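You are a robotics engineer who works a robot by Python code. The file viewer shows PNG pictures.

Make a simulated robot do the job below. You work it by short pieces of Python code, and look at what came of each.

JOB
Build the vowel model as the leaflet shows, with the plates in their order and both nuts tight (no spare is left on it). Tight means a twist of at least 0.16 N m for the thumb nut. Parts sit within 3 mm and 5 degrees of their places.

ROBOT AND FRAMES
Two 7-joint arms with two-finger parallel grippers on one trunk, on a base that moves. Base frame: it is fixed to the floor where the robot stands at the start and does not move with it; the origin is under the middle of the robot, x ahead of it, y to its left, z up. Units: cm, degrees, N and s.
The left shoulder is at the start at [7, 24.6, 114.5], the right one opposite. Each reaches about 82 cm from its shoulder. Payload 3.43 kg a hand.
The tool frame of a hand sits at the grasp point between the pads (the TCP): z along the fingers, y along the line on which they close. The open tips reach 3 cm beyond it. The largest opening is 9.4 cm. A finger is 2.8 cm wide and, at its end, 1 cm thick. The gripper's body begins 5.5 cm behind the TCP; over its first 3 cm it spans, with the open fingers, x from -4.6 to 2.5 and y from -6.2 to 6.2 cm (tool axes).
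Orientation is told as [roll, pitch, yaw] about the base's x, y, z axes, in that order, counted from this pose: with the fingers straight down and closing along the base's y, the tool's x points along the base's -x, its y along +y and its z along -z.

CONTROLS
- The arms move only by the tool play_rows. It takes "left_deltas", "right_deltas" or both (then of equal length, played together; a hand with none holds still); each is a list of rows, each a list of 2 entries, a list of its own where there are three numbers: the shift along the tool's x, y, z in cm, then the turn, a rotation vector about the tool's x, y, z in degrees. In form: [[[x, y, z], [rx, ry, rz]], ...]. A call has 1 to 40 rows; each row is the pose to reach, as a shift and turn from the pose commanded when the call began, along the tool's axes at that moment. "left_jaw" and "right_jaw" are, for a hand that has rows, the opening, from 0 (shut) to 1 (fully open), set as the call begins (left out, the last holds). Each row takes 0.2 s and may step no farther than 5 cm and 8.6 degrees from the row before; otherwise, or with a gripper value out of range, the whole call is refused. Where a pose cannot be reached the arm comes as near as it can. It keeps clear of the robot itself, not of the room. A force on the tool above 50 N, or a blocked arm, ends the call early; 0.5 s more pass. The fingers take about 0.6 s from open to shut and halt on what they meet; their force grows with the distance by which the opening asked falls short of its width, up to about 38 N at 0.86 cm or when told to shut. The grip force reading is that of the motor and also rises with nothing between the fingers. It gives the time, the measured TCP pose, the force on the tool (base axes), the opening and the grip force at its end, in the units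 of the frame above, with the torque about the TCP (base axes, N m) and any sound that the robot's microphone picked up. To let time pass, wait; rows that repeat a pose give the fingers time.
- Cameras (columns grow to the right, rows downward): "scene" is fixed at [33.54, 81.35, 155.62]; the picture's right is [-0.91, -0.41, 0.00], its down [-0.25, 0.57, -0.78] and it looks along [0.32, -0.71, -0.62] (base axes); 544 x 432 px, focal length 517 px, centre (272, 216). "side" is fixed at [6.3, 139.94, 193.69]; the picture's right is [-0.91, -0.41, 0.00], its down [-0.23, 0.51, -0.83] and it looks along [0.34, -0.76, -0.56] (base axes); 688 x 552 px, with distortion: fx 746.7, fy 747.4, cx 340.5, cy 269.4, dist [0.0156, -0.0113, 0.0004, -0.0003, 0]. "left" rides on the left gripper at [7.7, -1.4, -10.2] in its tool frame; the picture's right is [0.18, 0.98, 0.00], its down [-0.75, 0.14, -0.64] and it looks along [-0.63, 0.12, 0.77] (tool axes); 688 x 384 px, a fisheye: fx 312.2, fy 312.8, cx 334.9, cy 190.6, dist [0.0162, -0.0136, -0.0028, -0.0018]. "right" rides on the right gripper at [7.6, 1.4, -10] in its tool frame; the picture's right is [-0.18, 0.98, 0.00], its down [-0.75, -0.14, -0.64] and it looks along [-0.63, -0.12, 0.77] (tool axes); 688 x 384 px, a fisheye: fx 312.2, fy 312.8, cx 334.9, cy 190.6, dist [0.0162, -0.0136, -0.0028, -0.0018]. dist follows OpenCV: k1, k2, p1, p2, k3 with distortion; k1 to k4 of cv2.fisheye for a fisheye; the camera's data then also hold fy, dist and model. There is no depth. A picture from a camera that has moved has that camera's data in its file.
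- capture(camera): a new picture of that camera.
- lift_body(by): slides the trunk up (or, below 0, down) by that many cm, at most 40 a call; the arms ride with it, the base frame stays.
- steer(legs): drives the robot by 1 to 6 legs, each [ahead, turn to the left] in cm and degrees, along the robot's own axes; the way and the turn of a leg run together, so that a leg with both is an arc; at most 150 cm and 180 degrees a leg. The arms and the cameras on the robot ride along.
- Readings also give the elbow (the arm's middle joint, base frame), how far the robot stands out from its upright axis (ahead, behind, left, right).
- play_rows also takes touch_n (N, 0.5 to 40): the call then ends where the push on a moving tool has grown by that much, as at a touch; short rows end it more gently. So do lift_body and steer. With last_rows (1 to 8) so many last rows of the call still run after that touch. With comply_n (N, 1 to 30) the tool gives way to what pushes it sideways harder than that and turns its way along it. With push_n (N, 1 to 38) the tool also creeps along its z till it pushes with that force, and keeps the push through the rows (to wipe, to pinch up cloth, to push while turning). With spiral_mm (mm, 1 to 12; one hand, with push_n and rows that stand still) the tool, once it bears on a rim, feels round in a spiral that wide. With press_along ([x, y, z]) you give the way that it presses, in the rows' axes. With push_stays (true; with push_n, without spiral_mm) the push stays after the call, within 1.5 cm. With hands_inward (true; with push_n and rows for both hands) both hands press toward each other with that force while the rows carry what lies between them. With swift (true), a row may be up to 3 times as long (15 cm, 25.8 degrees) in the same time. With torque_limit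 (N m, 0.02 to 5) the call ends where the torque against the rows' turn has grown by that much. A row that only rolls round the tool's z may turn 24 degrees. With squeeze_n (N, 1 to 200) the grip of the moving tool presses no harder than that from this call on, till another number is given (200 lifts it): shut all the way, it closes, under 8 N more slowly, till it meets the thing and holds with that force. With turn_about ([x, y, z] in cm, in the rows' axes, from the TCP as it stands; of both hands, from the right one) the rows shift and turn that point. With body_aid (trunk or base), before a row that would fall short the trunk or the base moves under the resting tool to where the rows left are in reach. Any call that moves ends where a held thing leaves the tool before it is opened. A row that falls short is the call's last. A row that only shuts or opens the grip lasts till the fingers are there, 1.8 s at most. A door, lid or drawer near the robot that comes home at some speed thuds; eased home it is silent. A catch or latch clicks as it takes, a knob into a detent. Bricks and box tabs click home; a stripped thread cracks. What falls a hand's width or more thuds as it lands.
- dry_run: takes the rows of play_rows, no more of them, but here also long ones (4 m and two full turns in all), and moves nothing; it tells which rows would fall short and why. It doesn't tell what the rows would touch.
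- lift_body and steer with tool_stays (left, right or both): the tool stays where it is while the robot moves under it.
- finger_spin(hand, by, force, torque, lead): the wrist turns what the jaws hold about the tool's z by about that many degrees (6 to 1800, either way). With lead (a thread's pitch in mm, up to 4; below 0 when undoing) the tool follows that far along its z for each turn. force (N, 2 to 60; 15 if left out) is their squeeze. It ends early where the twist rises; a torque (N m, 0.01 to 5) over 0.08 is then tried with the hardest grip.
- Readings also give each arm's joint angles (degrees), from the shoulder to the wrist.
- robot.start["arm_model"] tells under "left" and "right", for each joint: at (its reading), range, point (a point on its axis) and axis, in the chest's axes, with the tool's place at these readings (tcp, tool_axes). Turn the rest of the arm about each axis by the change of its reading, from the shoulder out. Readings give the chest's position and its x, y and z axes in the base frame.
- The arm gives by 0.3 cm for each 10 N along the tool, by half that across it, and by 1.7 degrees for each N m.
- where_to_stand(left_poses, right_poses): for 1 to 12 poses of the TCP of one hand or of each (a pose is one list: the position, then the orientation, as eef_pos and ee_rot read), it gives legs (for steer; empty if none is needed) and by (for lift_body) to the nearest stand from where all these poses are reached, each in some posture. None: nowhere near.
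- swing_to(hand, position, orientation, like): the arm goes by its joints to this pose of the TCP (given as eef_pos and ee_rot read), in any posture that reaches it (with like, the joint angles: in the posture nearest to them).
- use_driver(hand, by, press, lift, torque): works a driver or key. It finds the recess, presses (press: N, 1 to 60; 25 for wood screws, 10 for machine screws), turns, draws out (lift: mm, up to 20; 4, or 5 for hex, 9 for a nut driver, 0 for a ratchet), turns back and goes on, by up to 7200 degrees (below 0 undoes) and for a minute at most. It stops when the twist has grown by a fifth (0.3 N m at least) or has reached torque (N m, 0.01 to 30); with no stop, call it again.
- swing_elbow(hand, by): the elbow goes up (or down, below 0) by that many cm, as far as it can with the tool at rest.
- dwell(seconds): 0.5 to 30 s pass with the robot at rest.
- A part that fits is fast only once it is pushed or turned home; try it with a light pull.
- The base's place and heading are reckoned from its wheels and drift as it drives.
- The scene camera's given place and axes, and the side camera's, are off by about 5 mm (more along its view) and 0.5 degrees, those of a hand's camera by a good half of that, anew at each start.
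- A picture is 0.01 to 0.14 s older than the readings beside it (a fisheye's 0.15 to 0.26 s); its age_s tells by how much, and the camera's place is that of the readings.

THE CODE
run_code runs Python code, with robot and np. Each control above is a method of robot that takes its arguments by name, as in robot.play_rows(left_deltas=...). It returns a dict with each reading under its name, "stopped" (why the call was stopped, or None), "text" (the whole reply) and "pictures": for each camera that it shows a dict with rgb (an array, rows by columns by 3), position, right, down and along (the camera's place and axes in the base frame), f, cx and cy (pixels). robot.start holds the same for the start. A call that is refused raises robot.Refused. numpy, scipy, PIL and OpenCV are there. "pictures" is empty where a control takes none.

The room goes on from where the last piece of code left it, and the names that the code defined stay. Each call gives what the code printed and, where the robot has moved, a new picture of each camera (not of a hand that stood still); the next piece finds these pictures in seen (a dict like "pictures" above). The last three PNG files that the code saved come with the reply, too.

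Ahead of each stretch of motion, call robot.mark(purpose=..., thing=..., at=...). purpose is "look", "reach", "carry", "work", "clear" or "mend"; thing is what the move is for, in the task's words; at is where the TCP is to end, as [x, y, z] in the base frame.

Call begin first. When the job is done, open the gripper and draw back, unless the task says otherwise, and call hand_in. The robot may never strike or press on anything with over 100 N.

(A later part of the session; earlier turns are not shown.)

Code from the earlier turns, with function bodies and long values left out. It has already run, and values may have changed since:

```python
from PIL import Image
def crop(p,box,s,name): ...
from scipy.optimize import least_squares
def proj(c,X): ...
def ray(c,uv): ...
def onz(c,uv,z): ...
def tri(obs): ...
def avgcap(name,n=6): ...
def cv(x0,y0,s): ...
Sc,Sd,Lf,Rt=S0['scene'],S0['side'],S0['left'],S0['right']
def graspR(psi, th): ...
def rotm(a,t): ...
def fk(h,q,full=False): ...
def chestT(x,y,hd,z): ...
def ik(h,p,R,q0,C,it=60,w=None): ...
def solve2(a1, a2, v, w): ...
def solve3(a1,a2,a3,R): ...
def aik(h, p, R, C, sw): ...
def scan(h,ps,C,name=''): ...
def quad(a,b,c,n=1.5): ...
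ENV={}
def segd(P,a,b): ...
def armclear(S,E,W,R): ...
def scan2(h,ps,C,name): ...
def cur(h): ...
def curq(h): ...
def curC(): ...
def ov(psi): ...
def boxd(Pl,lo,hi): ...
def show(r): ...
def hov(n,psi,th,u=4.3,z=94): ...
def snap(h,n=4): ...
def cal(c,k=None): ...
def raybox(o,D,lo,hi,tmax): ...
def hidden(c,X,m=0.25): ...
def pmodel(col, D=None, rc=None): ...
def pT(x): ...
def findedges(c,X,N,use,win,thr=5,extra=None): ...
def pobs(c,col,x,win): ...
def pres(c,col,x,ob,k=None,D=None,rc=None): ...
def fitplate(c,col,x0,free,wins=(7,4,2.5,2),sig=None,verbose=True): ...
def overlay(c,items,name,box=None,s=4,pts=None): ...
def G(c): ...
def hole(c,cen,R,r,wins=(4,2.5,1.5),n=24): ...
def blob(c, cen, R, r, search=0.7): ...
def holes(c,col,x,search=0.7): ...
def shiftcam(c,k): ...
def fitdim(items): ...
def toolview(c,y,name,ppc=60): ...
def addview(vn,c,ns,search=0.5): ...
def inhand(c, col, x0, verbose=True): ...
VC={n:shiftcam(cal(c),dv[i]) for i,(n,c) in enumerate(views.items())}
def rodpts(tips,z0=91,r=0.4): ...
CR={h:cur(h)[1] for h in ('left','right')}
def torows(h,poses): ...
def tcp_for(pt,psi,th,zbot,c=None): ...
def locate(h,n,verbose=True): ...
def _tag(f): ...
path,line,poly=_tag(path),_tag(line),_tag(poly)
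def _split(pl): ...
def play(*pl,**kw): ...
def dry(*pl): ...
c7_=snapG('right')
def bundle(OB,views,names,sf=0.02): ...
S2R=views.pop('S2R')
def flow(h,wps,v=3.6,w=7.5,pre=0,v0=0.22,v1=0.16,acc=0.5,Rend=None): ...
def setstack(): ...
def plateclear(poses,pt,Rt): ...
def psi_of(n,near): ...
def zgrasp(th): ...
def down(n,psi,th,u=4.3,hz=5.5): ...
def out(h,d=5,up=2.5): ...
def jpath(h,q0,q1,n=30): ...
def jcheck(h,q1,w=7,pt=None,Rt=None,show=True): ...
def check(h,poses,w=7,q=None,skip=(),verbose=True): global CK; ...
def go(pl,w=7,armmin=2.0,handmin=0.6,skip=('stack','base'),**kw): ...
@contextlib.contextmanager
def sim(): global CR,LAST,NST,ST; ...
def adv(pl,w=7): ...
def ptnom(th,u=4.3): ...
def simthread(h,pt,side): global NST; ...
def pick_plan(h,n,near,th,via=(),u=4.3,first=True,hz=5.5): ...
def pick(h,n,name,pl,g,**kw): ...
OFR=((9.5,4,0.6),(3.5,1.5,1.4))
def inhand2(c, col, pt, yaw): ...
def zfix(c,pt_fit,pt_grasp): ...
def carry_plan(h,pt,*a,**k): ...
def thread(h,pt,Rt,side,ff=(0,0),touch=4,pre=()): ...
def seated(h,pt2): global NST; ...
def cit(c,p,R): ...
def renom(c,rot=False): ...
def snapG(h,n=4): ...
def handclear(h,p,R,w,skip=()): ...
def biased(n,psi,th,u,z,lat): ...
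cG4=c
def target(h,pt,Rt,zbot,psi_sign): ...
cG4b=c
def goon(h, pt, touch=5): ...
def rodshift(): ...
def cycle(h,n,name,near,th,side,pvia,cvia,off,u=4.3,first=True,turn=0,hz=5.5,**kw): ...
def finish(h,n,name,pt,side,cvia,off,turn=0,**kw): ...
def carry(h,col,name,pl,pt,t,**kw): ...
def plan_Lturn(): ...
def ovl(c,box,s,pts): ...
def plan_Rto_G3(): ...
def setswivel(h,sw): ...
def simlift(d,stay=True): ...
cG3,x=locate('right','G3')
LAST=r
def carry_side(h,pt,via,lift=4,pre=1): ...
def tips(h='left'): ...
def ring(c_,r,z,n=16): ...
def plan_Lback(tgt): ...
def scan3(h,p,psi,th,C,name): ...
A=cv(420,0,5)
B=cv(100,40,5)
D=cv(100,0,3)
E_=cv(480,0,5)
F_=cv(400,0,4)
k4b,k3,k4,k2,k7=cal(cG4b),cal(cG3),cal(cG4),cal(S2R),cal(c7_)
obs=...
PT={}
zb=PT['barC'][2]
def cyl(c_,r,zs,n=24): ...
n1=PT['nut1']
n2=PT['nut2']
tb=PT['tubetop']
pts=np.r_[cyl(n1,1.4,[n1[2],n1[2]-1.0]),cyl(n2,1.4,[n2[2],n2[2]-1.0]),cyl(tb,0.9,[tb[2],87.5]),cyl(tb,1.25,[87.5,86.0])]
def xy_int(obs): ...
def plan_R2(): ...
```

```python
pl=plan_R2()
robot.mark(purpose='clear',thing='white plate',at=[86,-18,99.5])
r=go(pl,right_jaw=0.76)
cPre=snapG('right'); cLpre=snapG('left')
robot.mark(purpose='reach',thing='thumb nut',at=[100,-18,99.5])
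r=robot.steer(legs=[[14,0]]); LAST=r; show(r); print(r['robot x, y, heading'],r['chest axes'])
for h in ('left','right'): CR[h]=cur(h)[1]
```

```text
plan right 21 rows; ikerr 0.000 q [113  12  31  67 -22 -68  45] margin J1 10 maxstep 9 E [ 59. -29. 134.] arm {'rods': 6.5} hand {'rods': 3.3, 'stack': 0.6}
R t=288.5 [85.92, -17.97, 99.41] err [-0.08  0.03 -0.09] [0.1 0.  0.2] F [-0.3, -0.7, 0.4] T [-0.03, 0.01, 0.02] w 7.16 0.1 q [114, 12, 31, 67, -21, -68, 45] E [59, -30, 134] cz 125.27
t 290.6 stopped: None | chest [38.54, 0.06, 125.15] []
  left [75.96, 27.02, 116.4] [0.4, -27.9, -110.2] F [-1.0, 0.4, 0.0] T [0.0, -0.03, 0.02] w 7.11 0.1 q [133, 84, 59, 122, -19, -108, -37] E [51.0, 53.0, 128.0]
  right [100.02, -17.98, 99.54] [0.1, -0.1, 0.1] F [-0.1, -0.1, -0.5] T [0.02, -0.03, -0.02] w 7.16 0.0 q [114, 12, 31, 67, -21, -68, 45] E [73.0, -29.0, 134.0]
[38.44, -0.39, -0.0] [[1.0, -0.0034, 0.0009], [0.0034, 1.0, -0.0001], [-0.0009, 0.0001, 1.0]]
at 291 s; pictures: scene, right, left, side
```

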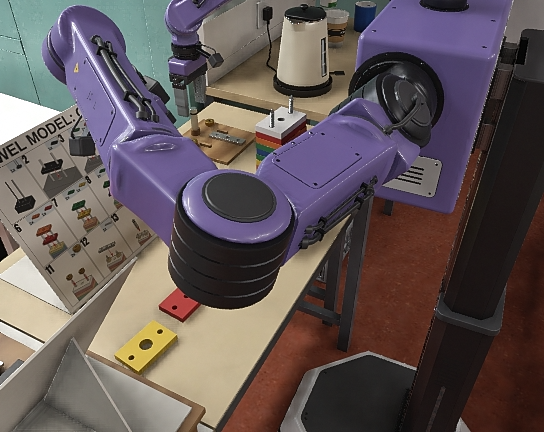

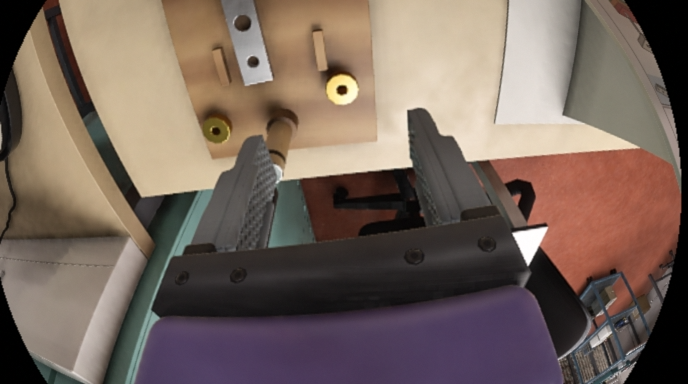

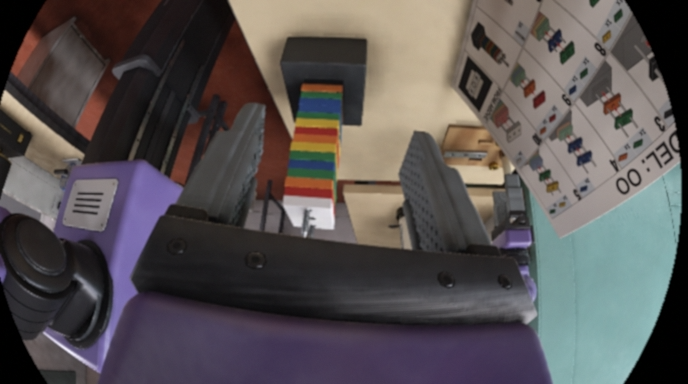

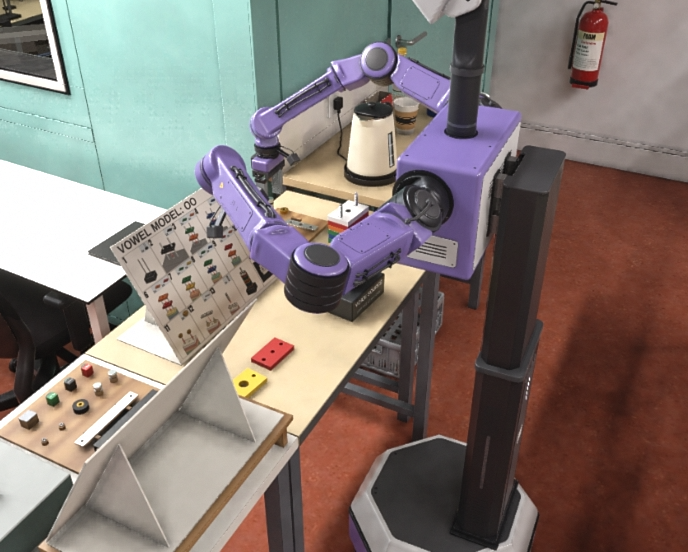

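```python
c=snapG('right'); cN0=c
def fitnut(c,p0,freez=False,r0=1.27,wins=(5,3,2),verbose=True):
    # top face: outer rim and bore
    n=36; a=np.arange(n)*2*np.pi/n; D=np.c_[np.cos(a),np.sin(a),0*a]; cc=cal(c); v=np.r_[p0,r0,0.41]
    for win in wins:
        Xo=v[:3]+D*v[3]; Xi=v[:3]+D*v[4]
        face=((cc['position']-Xo)*D).sum(1)>0
        o1=findedges(c,Xo,D,np.ones(n,bool),win,thr=4); o2=findedges(c,Xi,-D,np.ones(n,bool),min(win,2.5),thr=4)
        def f(u):
            r1=((proj(cc,(u[:3]+D*u[3])[o1[0]])-o1[1][o1[0]])*o1[2][o1[0]]).sum(1); r2=((proj(cc,(u[:3]+D*u[4])[o2[0]])-o2[1][o2[0]])*o2[2][o2[0]]).sum(1)
            return np.r_[r1,r2*0.7,(u[2]-p0[2])/(1 if freez else 0.002),(u[3]-r0)/(0.002 if freez else 0.1),(u[4]-0.41)/0.05]
        s=least_squares(f,v,loss='soft_l1',f_scale=0.4); v=s.x
    if verbose: print('nut',v.round(2),'n',o1[0].sum(),o2[0].sum(),'rms %.2f'%np.sqrt(np.mean(s.fun[:-3]**2)))
    return v
N1=fitnut(c,[*onz(cal(c),[342.5,90],87.4)[0]]); N2=fitnut(c,[*onz(cal(c),[216,131],87.4)[0]])
N1p=fitnut(cPre,[100.5,-17.5,87.4]); N2p=fitnut(cPre,[101.8,-28.8,87.4])
overlay(c,[],'a.png',box=(190,50,380,170),s=7,pts=np.r_[ring(N1,N1[3],N1[2],24),ring(N1,N1[4],N1[2],12),ring(N2,N2[3],N2[2],24),ring(N2,N2[4],N2[2],12)])
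overlay(cPre,[],'b.png',box=(200,60,480,280),s=4,pts=np.r_[ring(N1p,N1p[3],N1p[2],24),ring(N2p,N2p[3],N2p[2],24)])
cL0=snapG('left'); crop(cL0,(255,25,385,245),5,'c.png')
```

```text
nut [100.76 -17.69  87.4    1.26   0.42] n 36 36 rms 0.25
nut [102.07 -29.14  87.4    1.3    0.39] n 36 36 rms 0.54
nut [100.49 -17.69  87.4    1.22   0.39] n 21 36 rms 0.16
numpy/_core/fromnumeric.py:3860: RuntimeWarning: Mean of empty slice.
  return _methods._mean(a, axis=axis, dtype=dtype,
numpy/_core/_methods.py:144: RuntimeWarning: invalid value encountered in scalar divide
  ret = ret.dtype.type(ret / rcount)
nut [101.8  -28.8   87.4    1.27   0.41] n 0 0 rms nan
at 291 s; pictures: a.png, b.png, c.png
```

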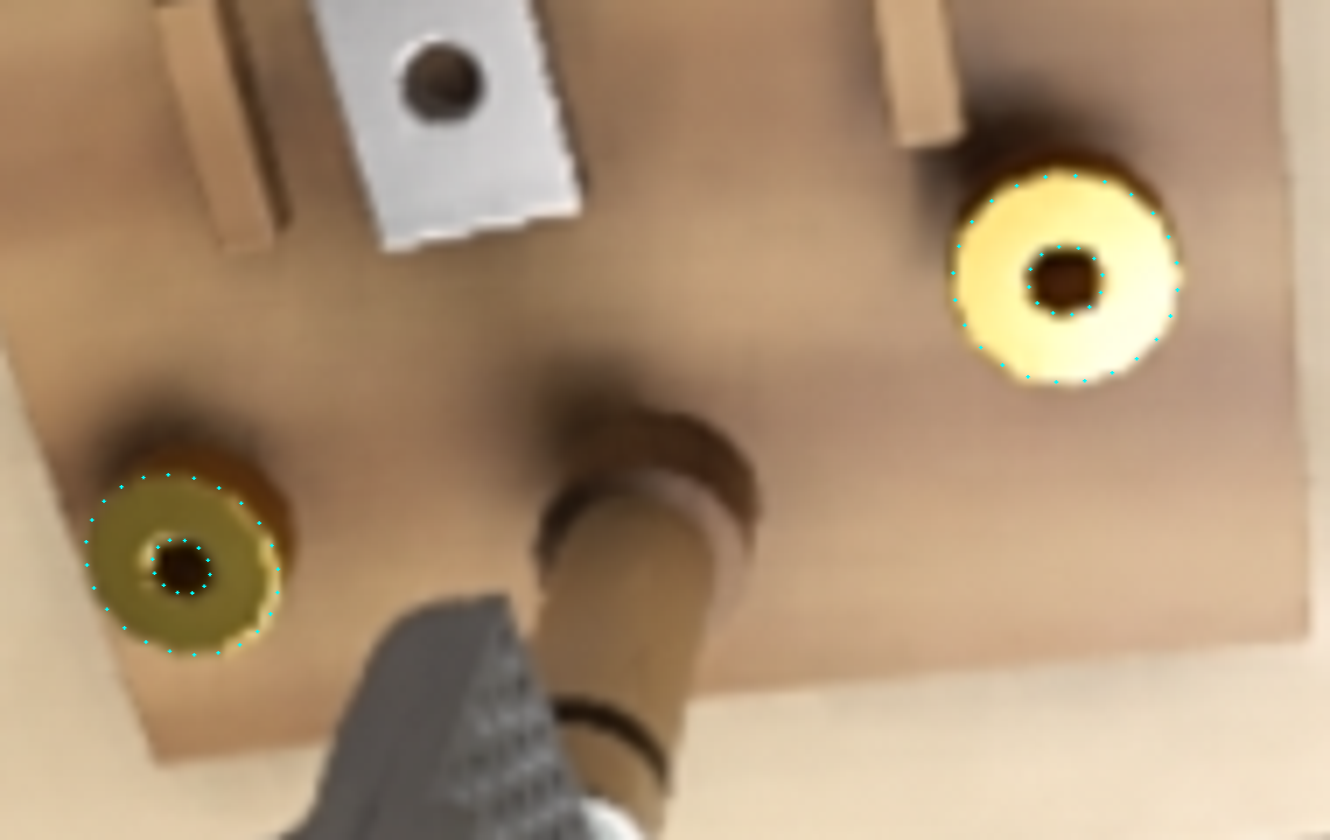

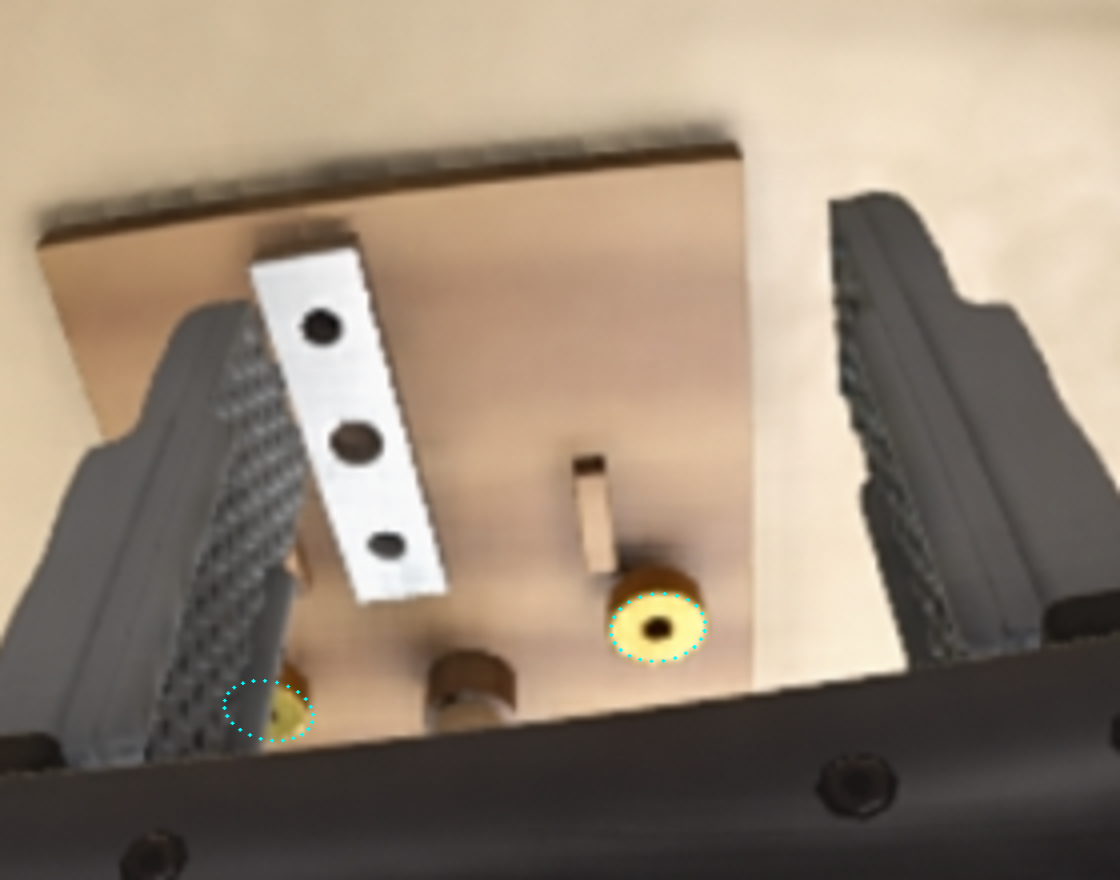

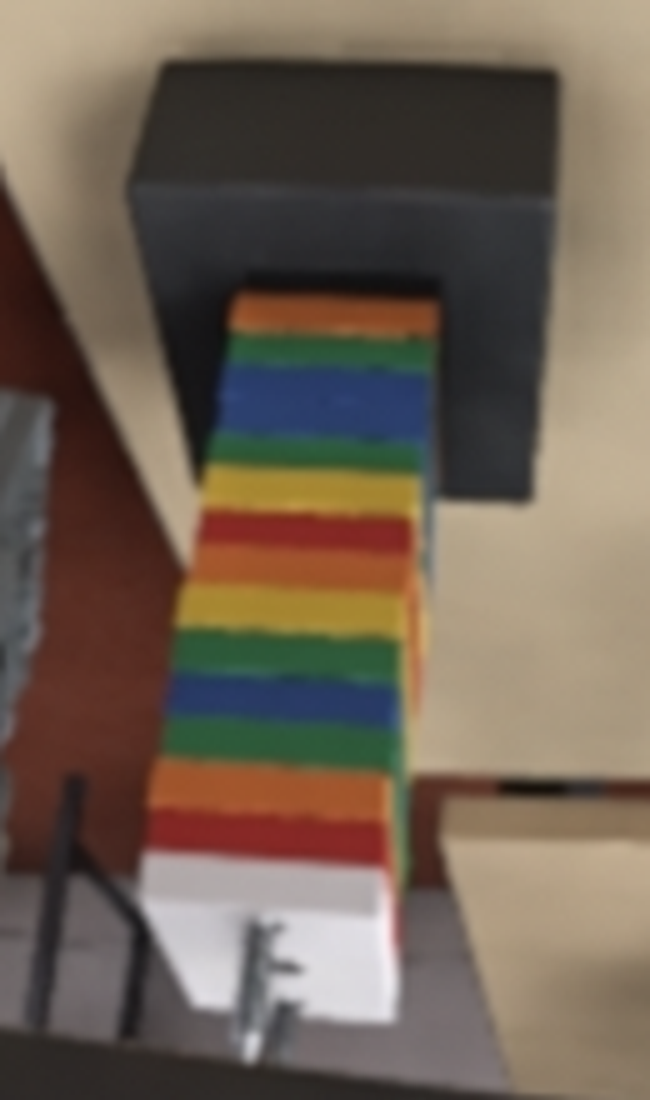

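```python
ENV['tube']=cyl(PT['tubetop']+[0.2,-0.2,0],0.9,np.arange(87.5,93.9,0.5),12)
robot.mark(purpose='reach',thing='thumb nut',at=[N1[0],N1[1],89.4])
r=go(flow('right',[[N1[0],N1[1],96,0,0],[N1[0],N1[1],91.3,0,0]],v=2.2),w=4.2,right_jaw=0.44)
c=snapG('right'); v=fitnut(c,N1[:3]); vz=fitnut(c,N1[:3],freez=True,r0=N1[3])
print(tri([(cal(cN0),proj(cal(cN0),N1[:3])[0]),(cal(c),proj(cal(c),v[:3])[0])]),cur('right')[0])
overlay(c,[],'a.png',box=(220,50,450,250),s=5,pts=np.r_[ring(v,v[3],v[2],24),ring(v,v[4],v[2],12)])
```

```text
plan right 8 rows; ikerr 0.000 q [101   9  30  57 -24 -63  41] margin J2 32 maxstep 3 E [ 74. -28. 128.] arm {'tube': 6.5} hand {'tube': 1.4}
R t=292.7 [100.9, -17.89, 91.18] err [ 0.14 -0.2  -0.12] [0.1 0.  0.1] F [0.0, 0.3, 0.1] T [-0.03, -0.04, 0.01] w 4.17 0.1 q [102, 9, 30, 57, -22, -62, 41] E [74, -27, 129] cz 125.28
nut [100.76 -17.63  87.4    1.23   0.43] n 36 36 rms 0.25
nut [100.94 -17.66  87.08   1.26   0.44] n 36 36 rms 0.25
(array([100.77015459, -17.66177884,  87.37868142]), [array([0.4, 0. ]), array([-0.5, -0. ])]) [100.86941339 -17.79933847  91.22187523]
at 293 s; pictures: scene, right, side, a.png
```

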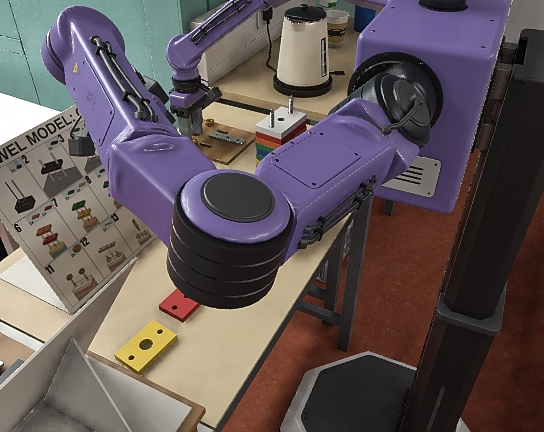

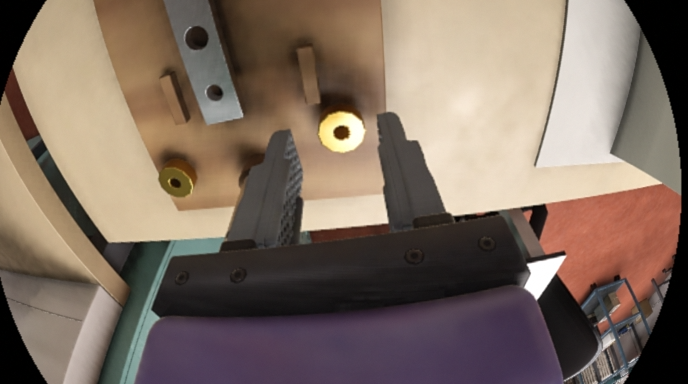

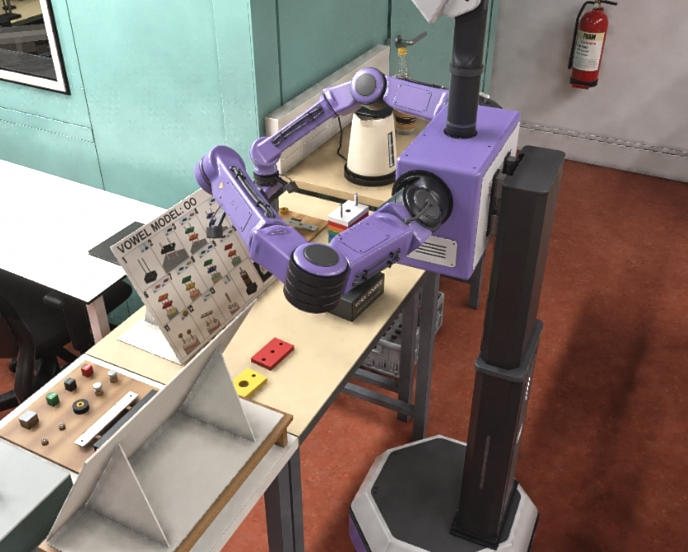

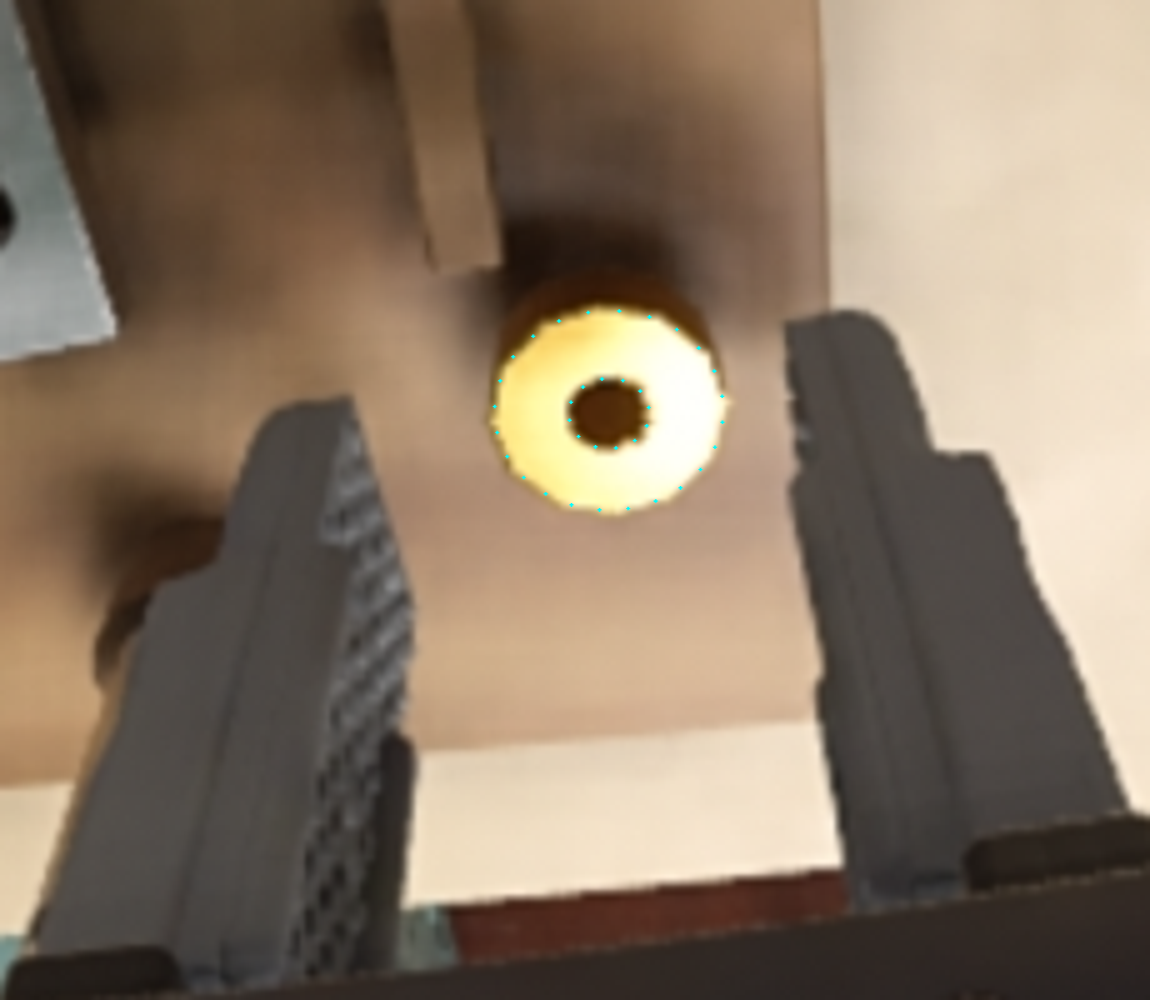

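```python
def flats(c,v):
    n=120; a=np.arange(n)*2*np.pi/n; D=np.c_[np.cos(a),np.sin(a),0*a]; ok,q,nn=findedges(c,v[:3]+D*v[3],D,np.ones(n,bool),2,thr=4)
    X=onz(cal(c),q[ok],v[2])-v[:3]; rr=np.hypot(X[:,0],X[:,1]); aa=np.arctan2(X[:,1],X[:,0])
    M=np.c_[np.ones(len(aa)),np.cos(aa),np.sin(aa),np.cos(2*aa),np.sin(2*aa),np.cos(12*aa),np.sin(12*aa)]; k=np.linalg.lstsq(M,rr,rcond=None)[0]
    vert=np.degrees(np.arctan2(k[6],k[5]))/12; print('vertex at %.1f deg, amp %.3f'%(vert,np.hypot(k[5],k[6]))); return (vert+15+15)%30-15   # direction of a flat's normal
fl=flats(c,v); print(fl)
N1=np.array([100.77,-17.64,87.38]); ps=float(fl)
g=N1+graspR(ps,0)@np.array([0,0.06,0]); g[2]=89.42
pl=poly('right',[[g[0],g[1],90.8],g],0.5,R=graspR(ps,0)); pl=(pl[0],[ps,0],'right')
r=go(pl,w=4.2,touch_n=4)
c=snapG('right'); v=fitnut(c,N1,r0=1.25); print('nut in tool',((v[:3]-c['tp'])@c['tR']).round(2))
```

```text
vertex at -6.1 deg, amp 0.019
8.931173044042378
 plan right 4 rows; ikerr 0.000 q [ 98   8  31  55 -25 -62  32] margin J2 31 maxstep 8 E [ 74. -27. 127.] arm {'tube': 5.0} hand {'tube': 1.5}
Traceback (most recent call last):
  File "code87", line 11, in <module>
    r=go(pl,w=4.2,touch_n=4)
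  File "code41", line 17, in go
    r=play(pl,**kw); assert 'out of reach' not in r['text'],'fell short'
  File "code27", line 10, in play
    def play(*pl,**kw): return _play(*_split(pl),**kw)
                               ~~~~~^^^^^^^^^^^^^^^^^^
  File "code23", line 17, in play
    r=robot.play_rows(**d,**kw); LAST=r
Refused: row 1 steps farther than a row can; nothing moved
at 293 s; pictures: scene, side
```

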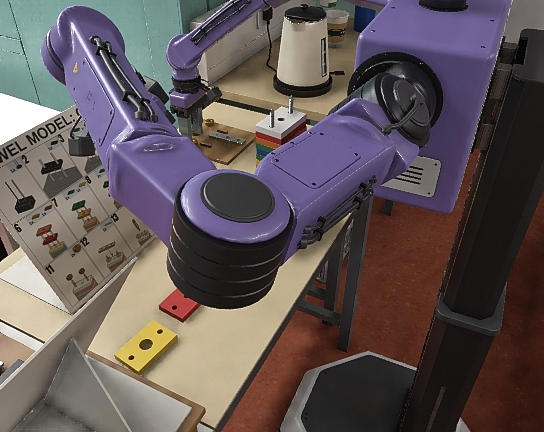

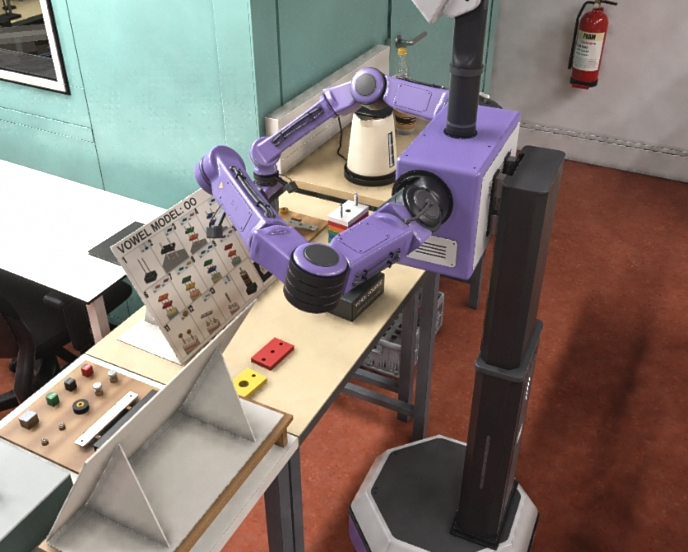

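```python
r=go(flow('right',[[g[0],g[1],90.3,ps*0.8,0],[*g,ps,0]],v=0.55,w=5,v0=0.8,v1=0.6),w=4.2,touch_n=4)
c=snapG('right'); v=fitnut(c,N1,r0=1.25); ptN=(v[:3]-c['tp'])@c['tR']; print('nut in tool',ptN.round(2))
```

```text
plan right 4 rows; ikerr 0.000 q [ 98   8  31  55 -25 -62  32] margin J2 31 maxstep 4 E [ 74. -27. 127.] arm {'tube': 5.0} hand {'tube': 1.5}
R t=294.1 [100.78, -17.57, 89.32] err [ 0.02  0.01 -0.1 ] [ 0.08  0.11 -0.03] F [-0.1, -1.1, 0.6] T [0.07, -0.01, 0.02] w 4.17 0.1 q [98, 8, 31, 55, -24, -62, 32] E [75, -27, 127] cz 125.28
nut [100.88 -17.65  87.38   1.23   0.44] n 36 36 rms 0.25
nut in tool [-0.15 -0.13  2.  ]
at 294 s; pictures: scene, right, side
```

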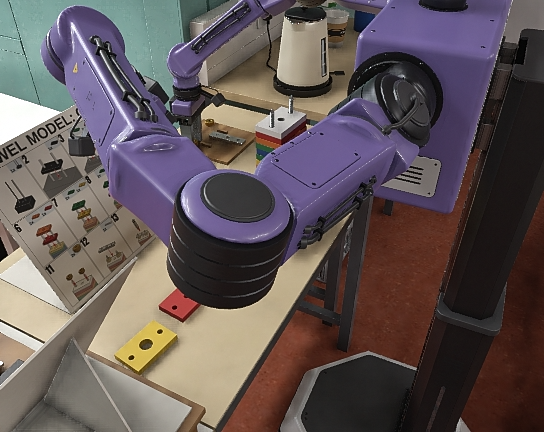

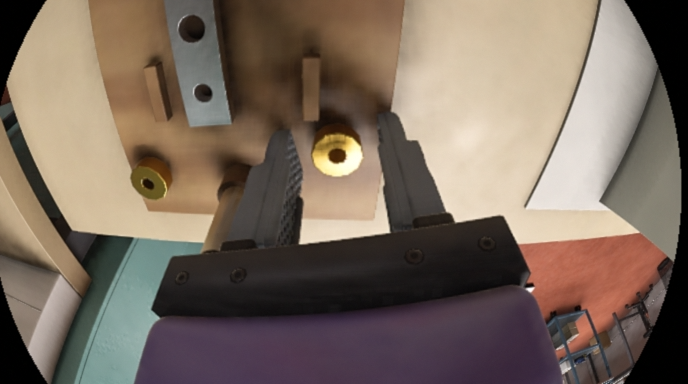

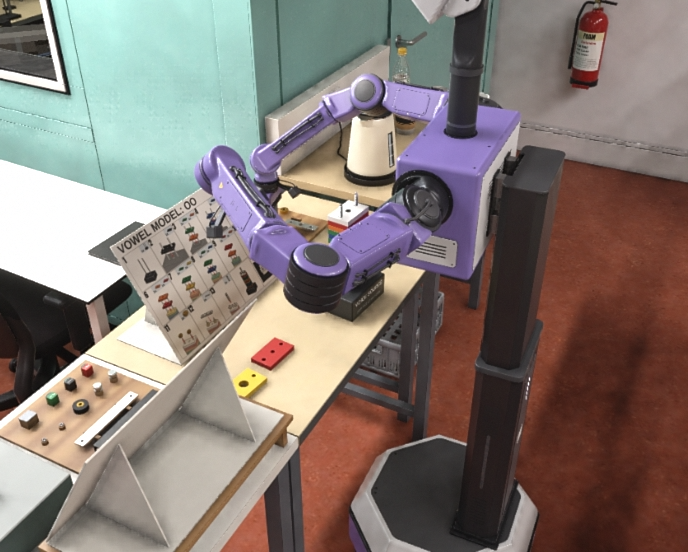

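```python
DR=np.array([0.25,-0.1,0]); RT={'L':np.array([67.30,2.28,113.7])+3.2*ov(80.7)+DR,'R':np.array([67.30,2.28,113.7])-3.2*ov(80.7)+DR}
tg=RT['L']+[0,0,6.4]; p,_=cur('right')
pl=flow('right',[[*(p+[0,0,4.5]),ps,0],[90,-11,108,35,0],[76,1,119.5,70,0],[*tg,80.7,0]],pre=1,v0=0.3,v1=0.25)
robot.mark(purpose='carry',thing='thumb nut',at=(RT['L']+[0,0,2.4]).tolist())
r=go(pl,w=2.6,right_jaw=0.0)
c=snapG('right'); v=fitnut(c,c['tp']+c['tR']@ptN,r0=1.24); ptN=(v[:3]-c['tp'])@c['tR']; print('nut in tool',ptN.round(2),c['gap'])
overlay(c,[],'a.png',box=(250,0,420,220),s=5,pts=np.r_[ring(v,v[3],v[2],24),ring(v,v[4],v[2],12),[RT['L']],[RT['R']]])
```

```text
plan right 19 rows; ikerr 0.000 q [149   8  70 112 -12 -80  23] margin J1 21 maxstep 7 E [ 61. -26. 150.] arm {'tube': 5.0} hand {'rods': 3.2, 'tube': 1.4}
R t=298.6 [68.03, 5.29, 120.0] err [-0.04 -0.05 -0.1 ] [-0.12 -0.08 -0.3 ] F [-0.2, 0.5, -1.3] T [0.0, -0.04, 0.05] w 2.34 38.2 q [148, 8, 70, 112, -12, -80, 24] E [62, -26, 150] cz 125.3
nut [ 68.17   5.49 118.05   1.27   0.44] n 17 34 rms 0.47
nut in tool [-0.14 -0.08  2.  ] [0.07 0.16 0.1 ]
at 299 s; pictures: scene, right, side, a.png
```

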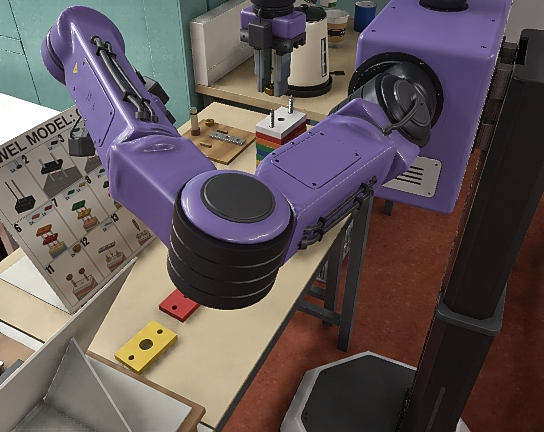

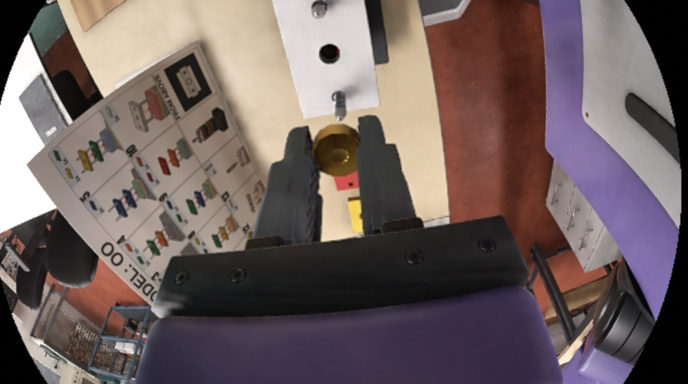

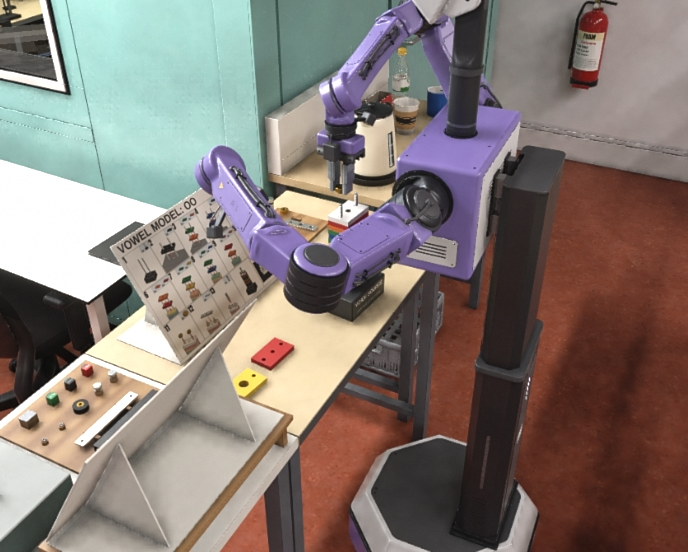

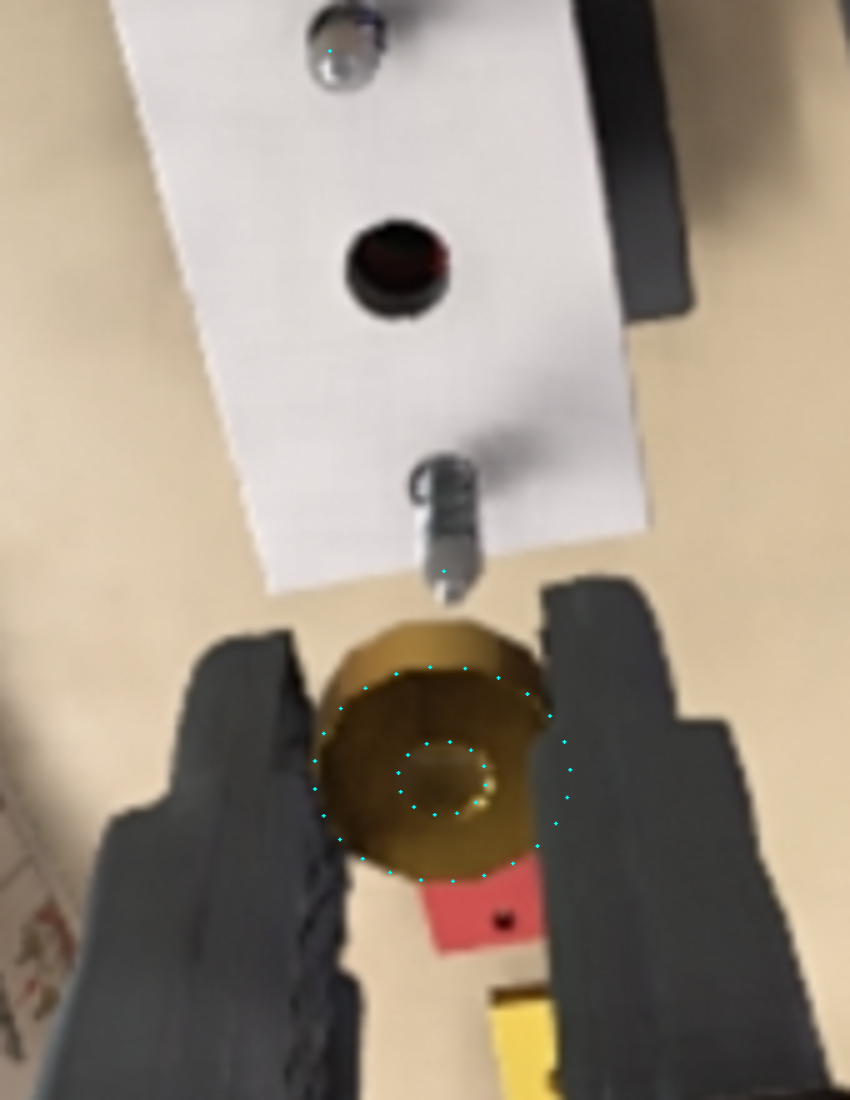

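```python
a5=cv(250,0,5); cc=cal(c); cNut1=c
for z in (113.5,113.7,113.9):
    T=onz(cc,[a5(449,587),a5(340,66)],z); print(z,T.round(2).tolist(),np.linalg.norm(T[0]-T[1]).round(2))
xW,ob=fitplate(c,'W',[67.55,2.3,110.4,80.7],[0,1,2,3],wins=(5,3,2))
H=hole(c,np.array(xW[:3]),np.eye(3),0.62); print('centre hole',onz(cc,H[0],110.4).round(2),H[1:],onz(cc,H[0],xW[2]).round(2))
print('rod feet',onz(cc,[a5(450,487),a5(350,32)],xW[2]).round(2))
Image.fromarray(np.hstack([np.array(Image.fromarray(c['rgb']).crop((322,85,357,130)).resize((700,900),Image.BICUBIC)),np.array(Image.fromarray(c['rgb']).crop((302,0,337,45)).resize((700,900),Image.BICUBIC))])).save('a.png')
cl=snapG('left'); crop(cl,(275,185,350,250),12,'b.png')
```

```text
113.5 [[68.12, 5.65, 113.5], [67.01, -0.76, 113.5]] 6.51
113.7 [[68.08, 5.56, 113.7], [66.99, -0.78, 113.7]] 6.44
113.9 [[68.05, 5.47, 113.9], [66.97, -0.8, 113.9]] 6.36
fit W [ 67.56   2.24 110.85  80.39] n 64 rms 0.73
centre hole [[ 67.62   2.4  110.4 ]] (np.float64(0.6735840966458007), np.float64(0.13436999639814481)) [[ 67.57   2.29 110.85]]
rod feet [[ 68.     5.44 110.85]
 [ 67.    -0.87 110.85]]
at 299 s; pictures: a.png, b.png
```

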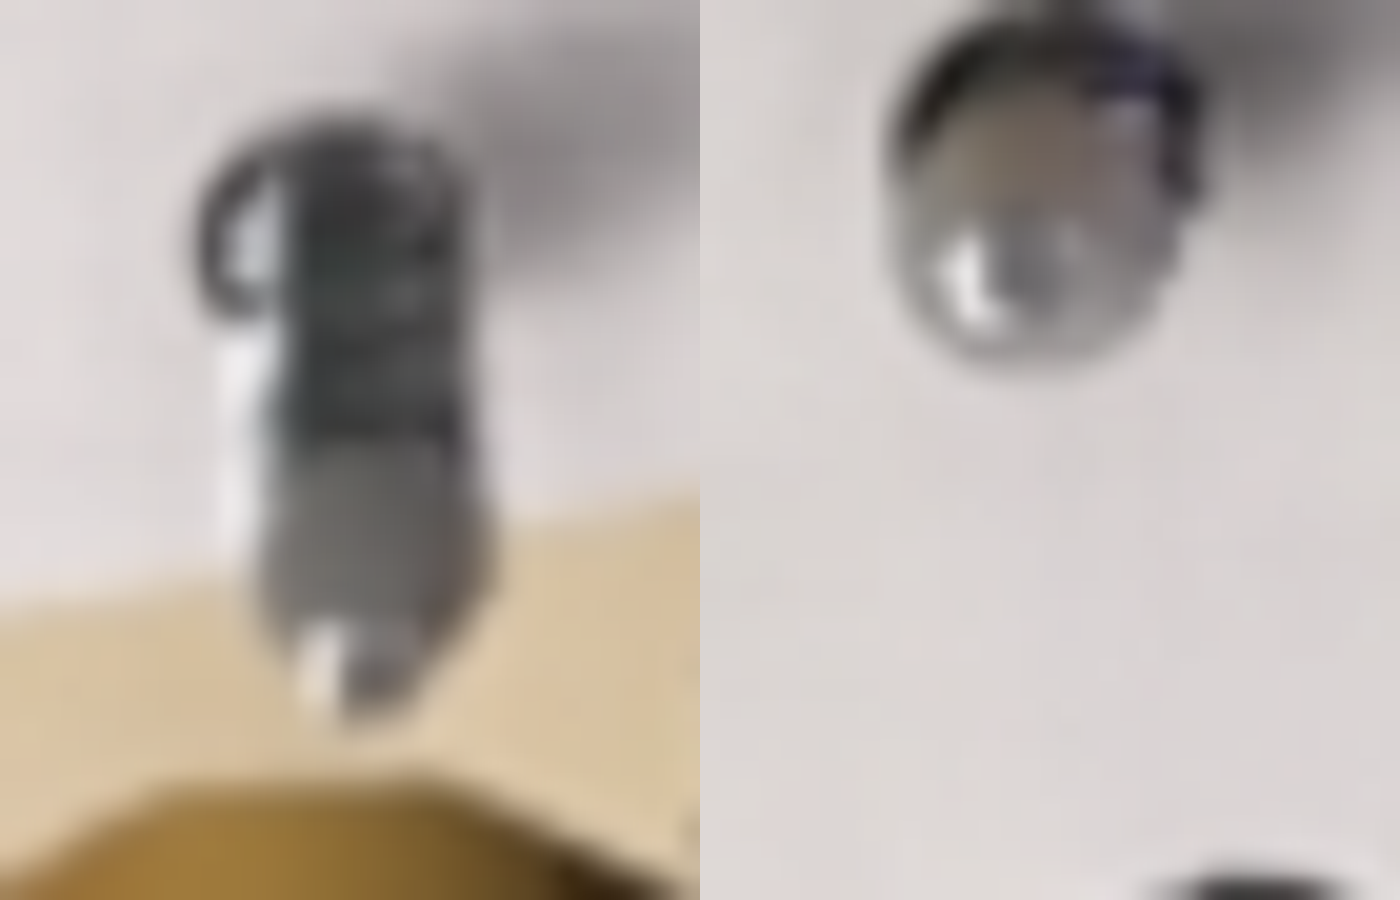

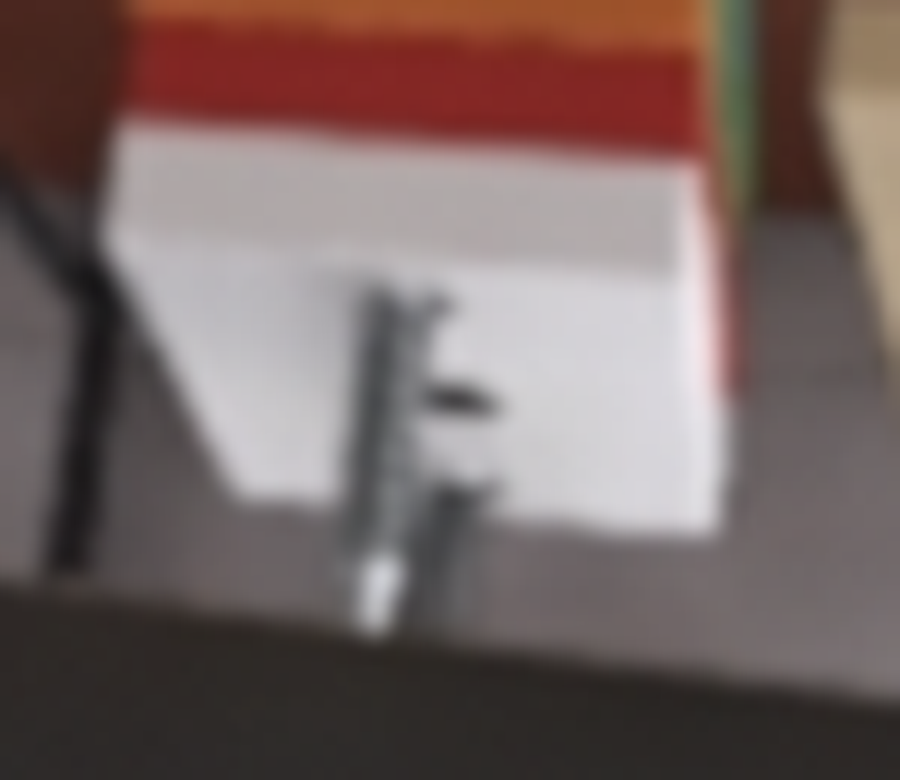

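```python
RT={'L':np.array([68.07,5.52,113.8]),'R':np.array([66.98,-0.79,113.8])}
ENV['rods']=np.array([[*RT[k][:2],z] for k in RT for z in np.arange(110.4,114.0,0.3)])
R=graspR(80.7,0); t=RT['L']-R@np.array([ptN[0],ptN[1],0])
r=go(poly('right',[[t[0],t[1],118.6],[t[0],t[1],115.0]],0.45,R=R),w=2.4,touch_n=3,handmin=0.3)
c=snapG('right'); v=fitnut(c,c['tp']+c['tR']@ptN,r0=1.24); print('nut in tool',((v[:3]-c['tp'])@c['tR']).round(2),c['tp'])
overlay(c,[],'a.png',box=(250,0,420,220),s=5,pts=np.r_[[RT['L']],[RT['R']]])
cl=snapG('left'); crop(cl,(275,185,350,250),12,'b.png'); crop(avgcap('scene',3),(245,70,315,145),12,'c.png')
```

```text
plan right 12 rows; ikerr 0.000 q [145   5  67 116 -20 -71  23] margin J1 22 maxstep 1 E [ 63. -25. 148.] arm {} hand {'rods': 1.1, 'stack': 1.6}
R t=301.7 [68.08, 5.45, 115.24] err [0.11 0.05 0.24] [0.  0.  0.2] F [2.0, -0.4, 0.7] T [0.04, -0.05, 0.04] w 2.34 37.3 q [145, 5, 68, 115, -20, -72, 24] E [64, -25, 148] cz 125.25
nut [ 68.16   5.6  113.14   1.27   0.43] n 17 31 rms 0.50
nut in tool [-0.14 -0.11  2.  ] [ 68.02824527   5.47919153 115.14226204]
at 302 s; pictures: scene, right, side, a.png, b.png, c.png
```

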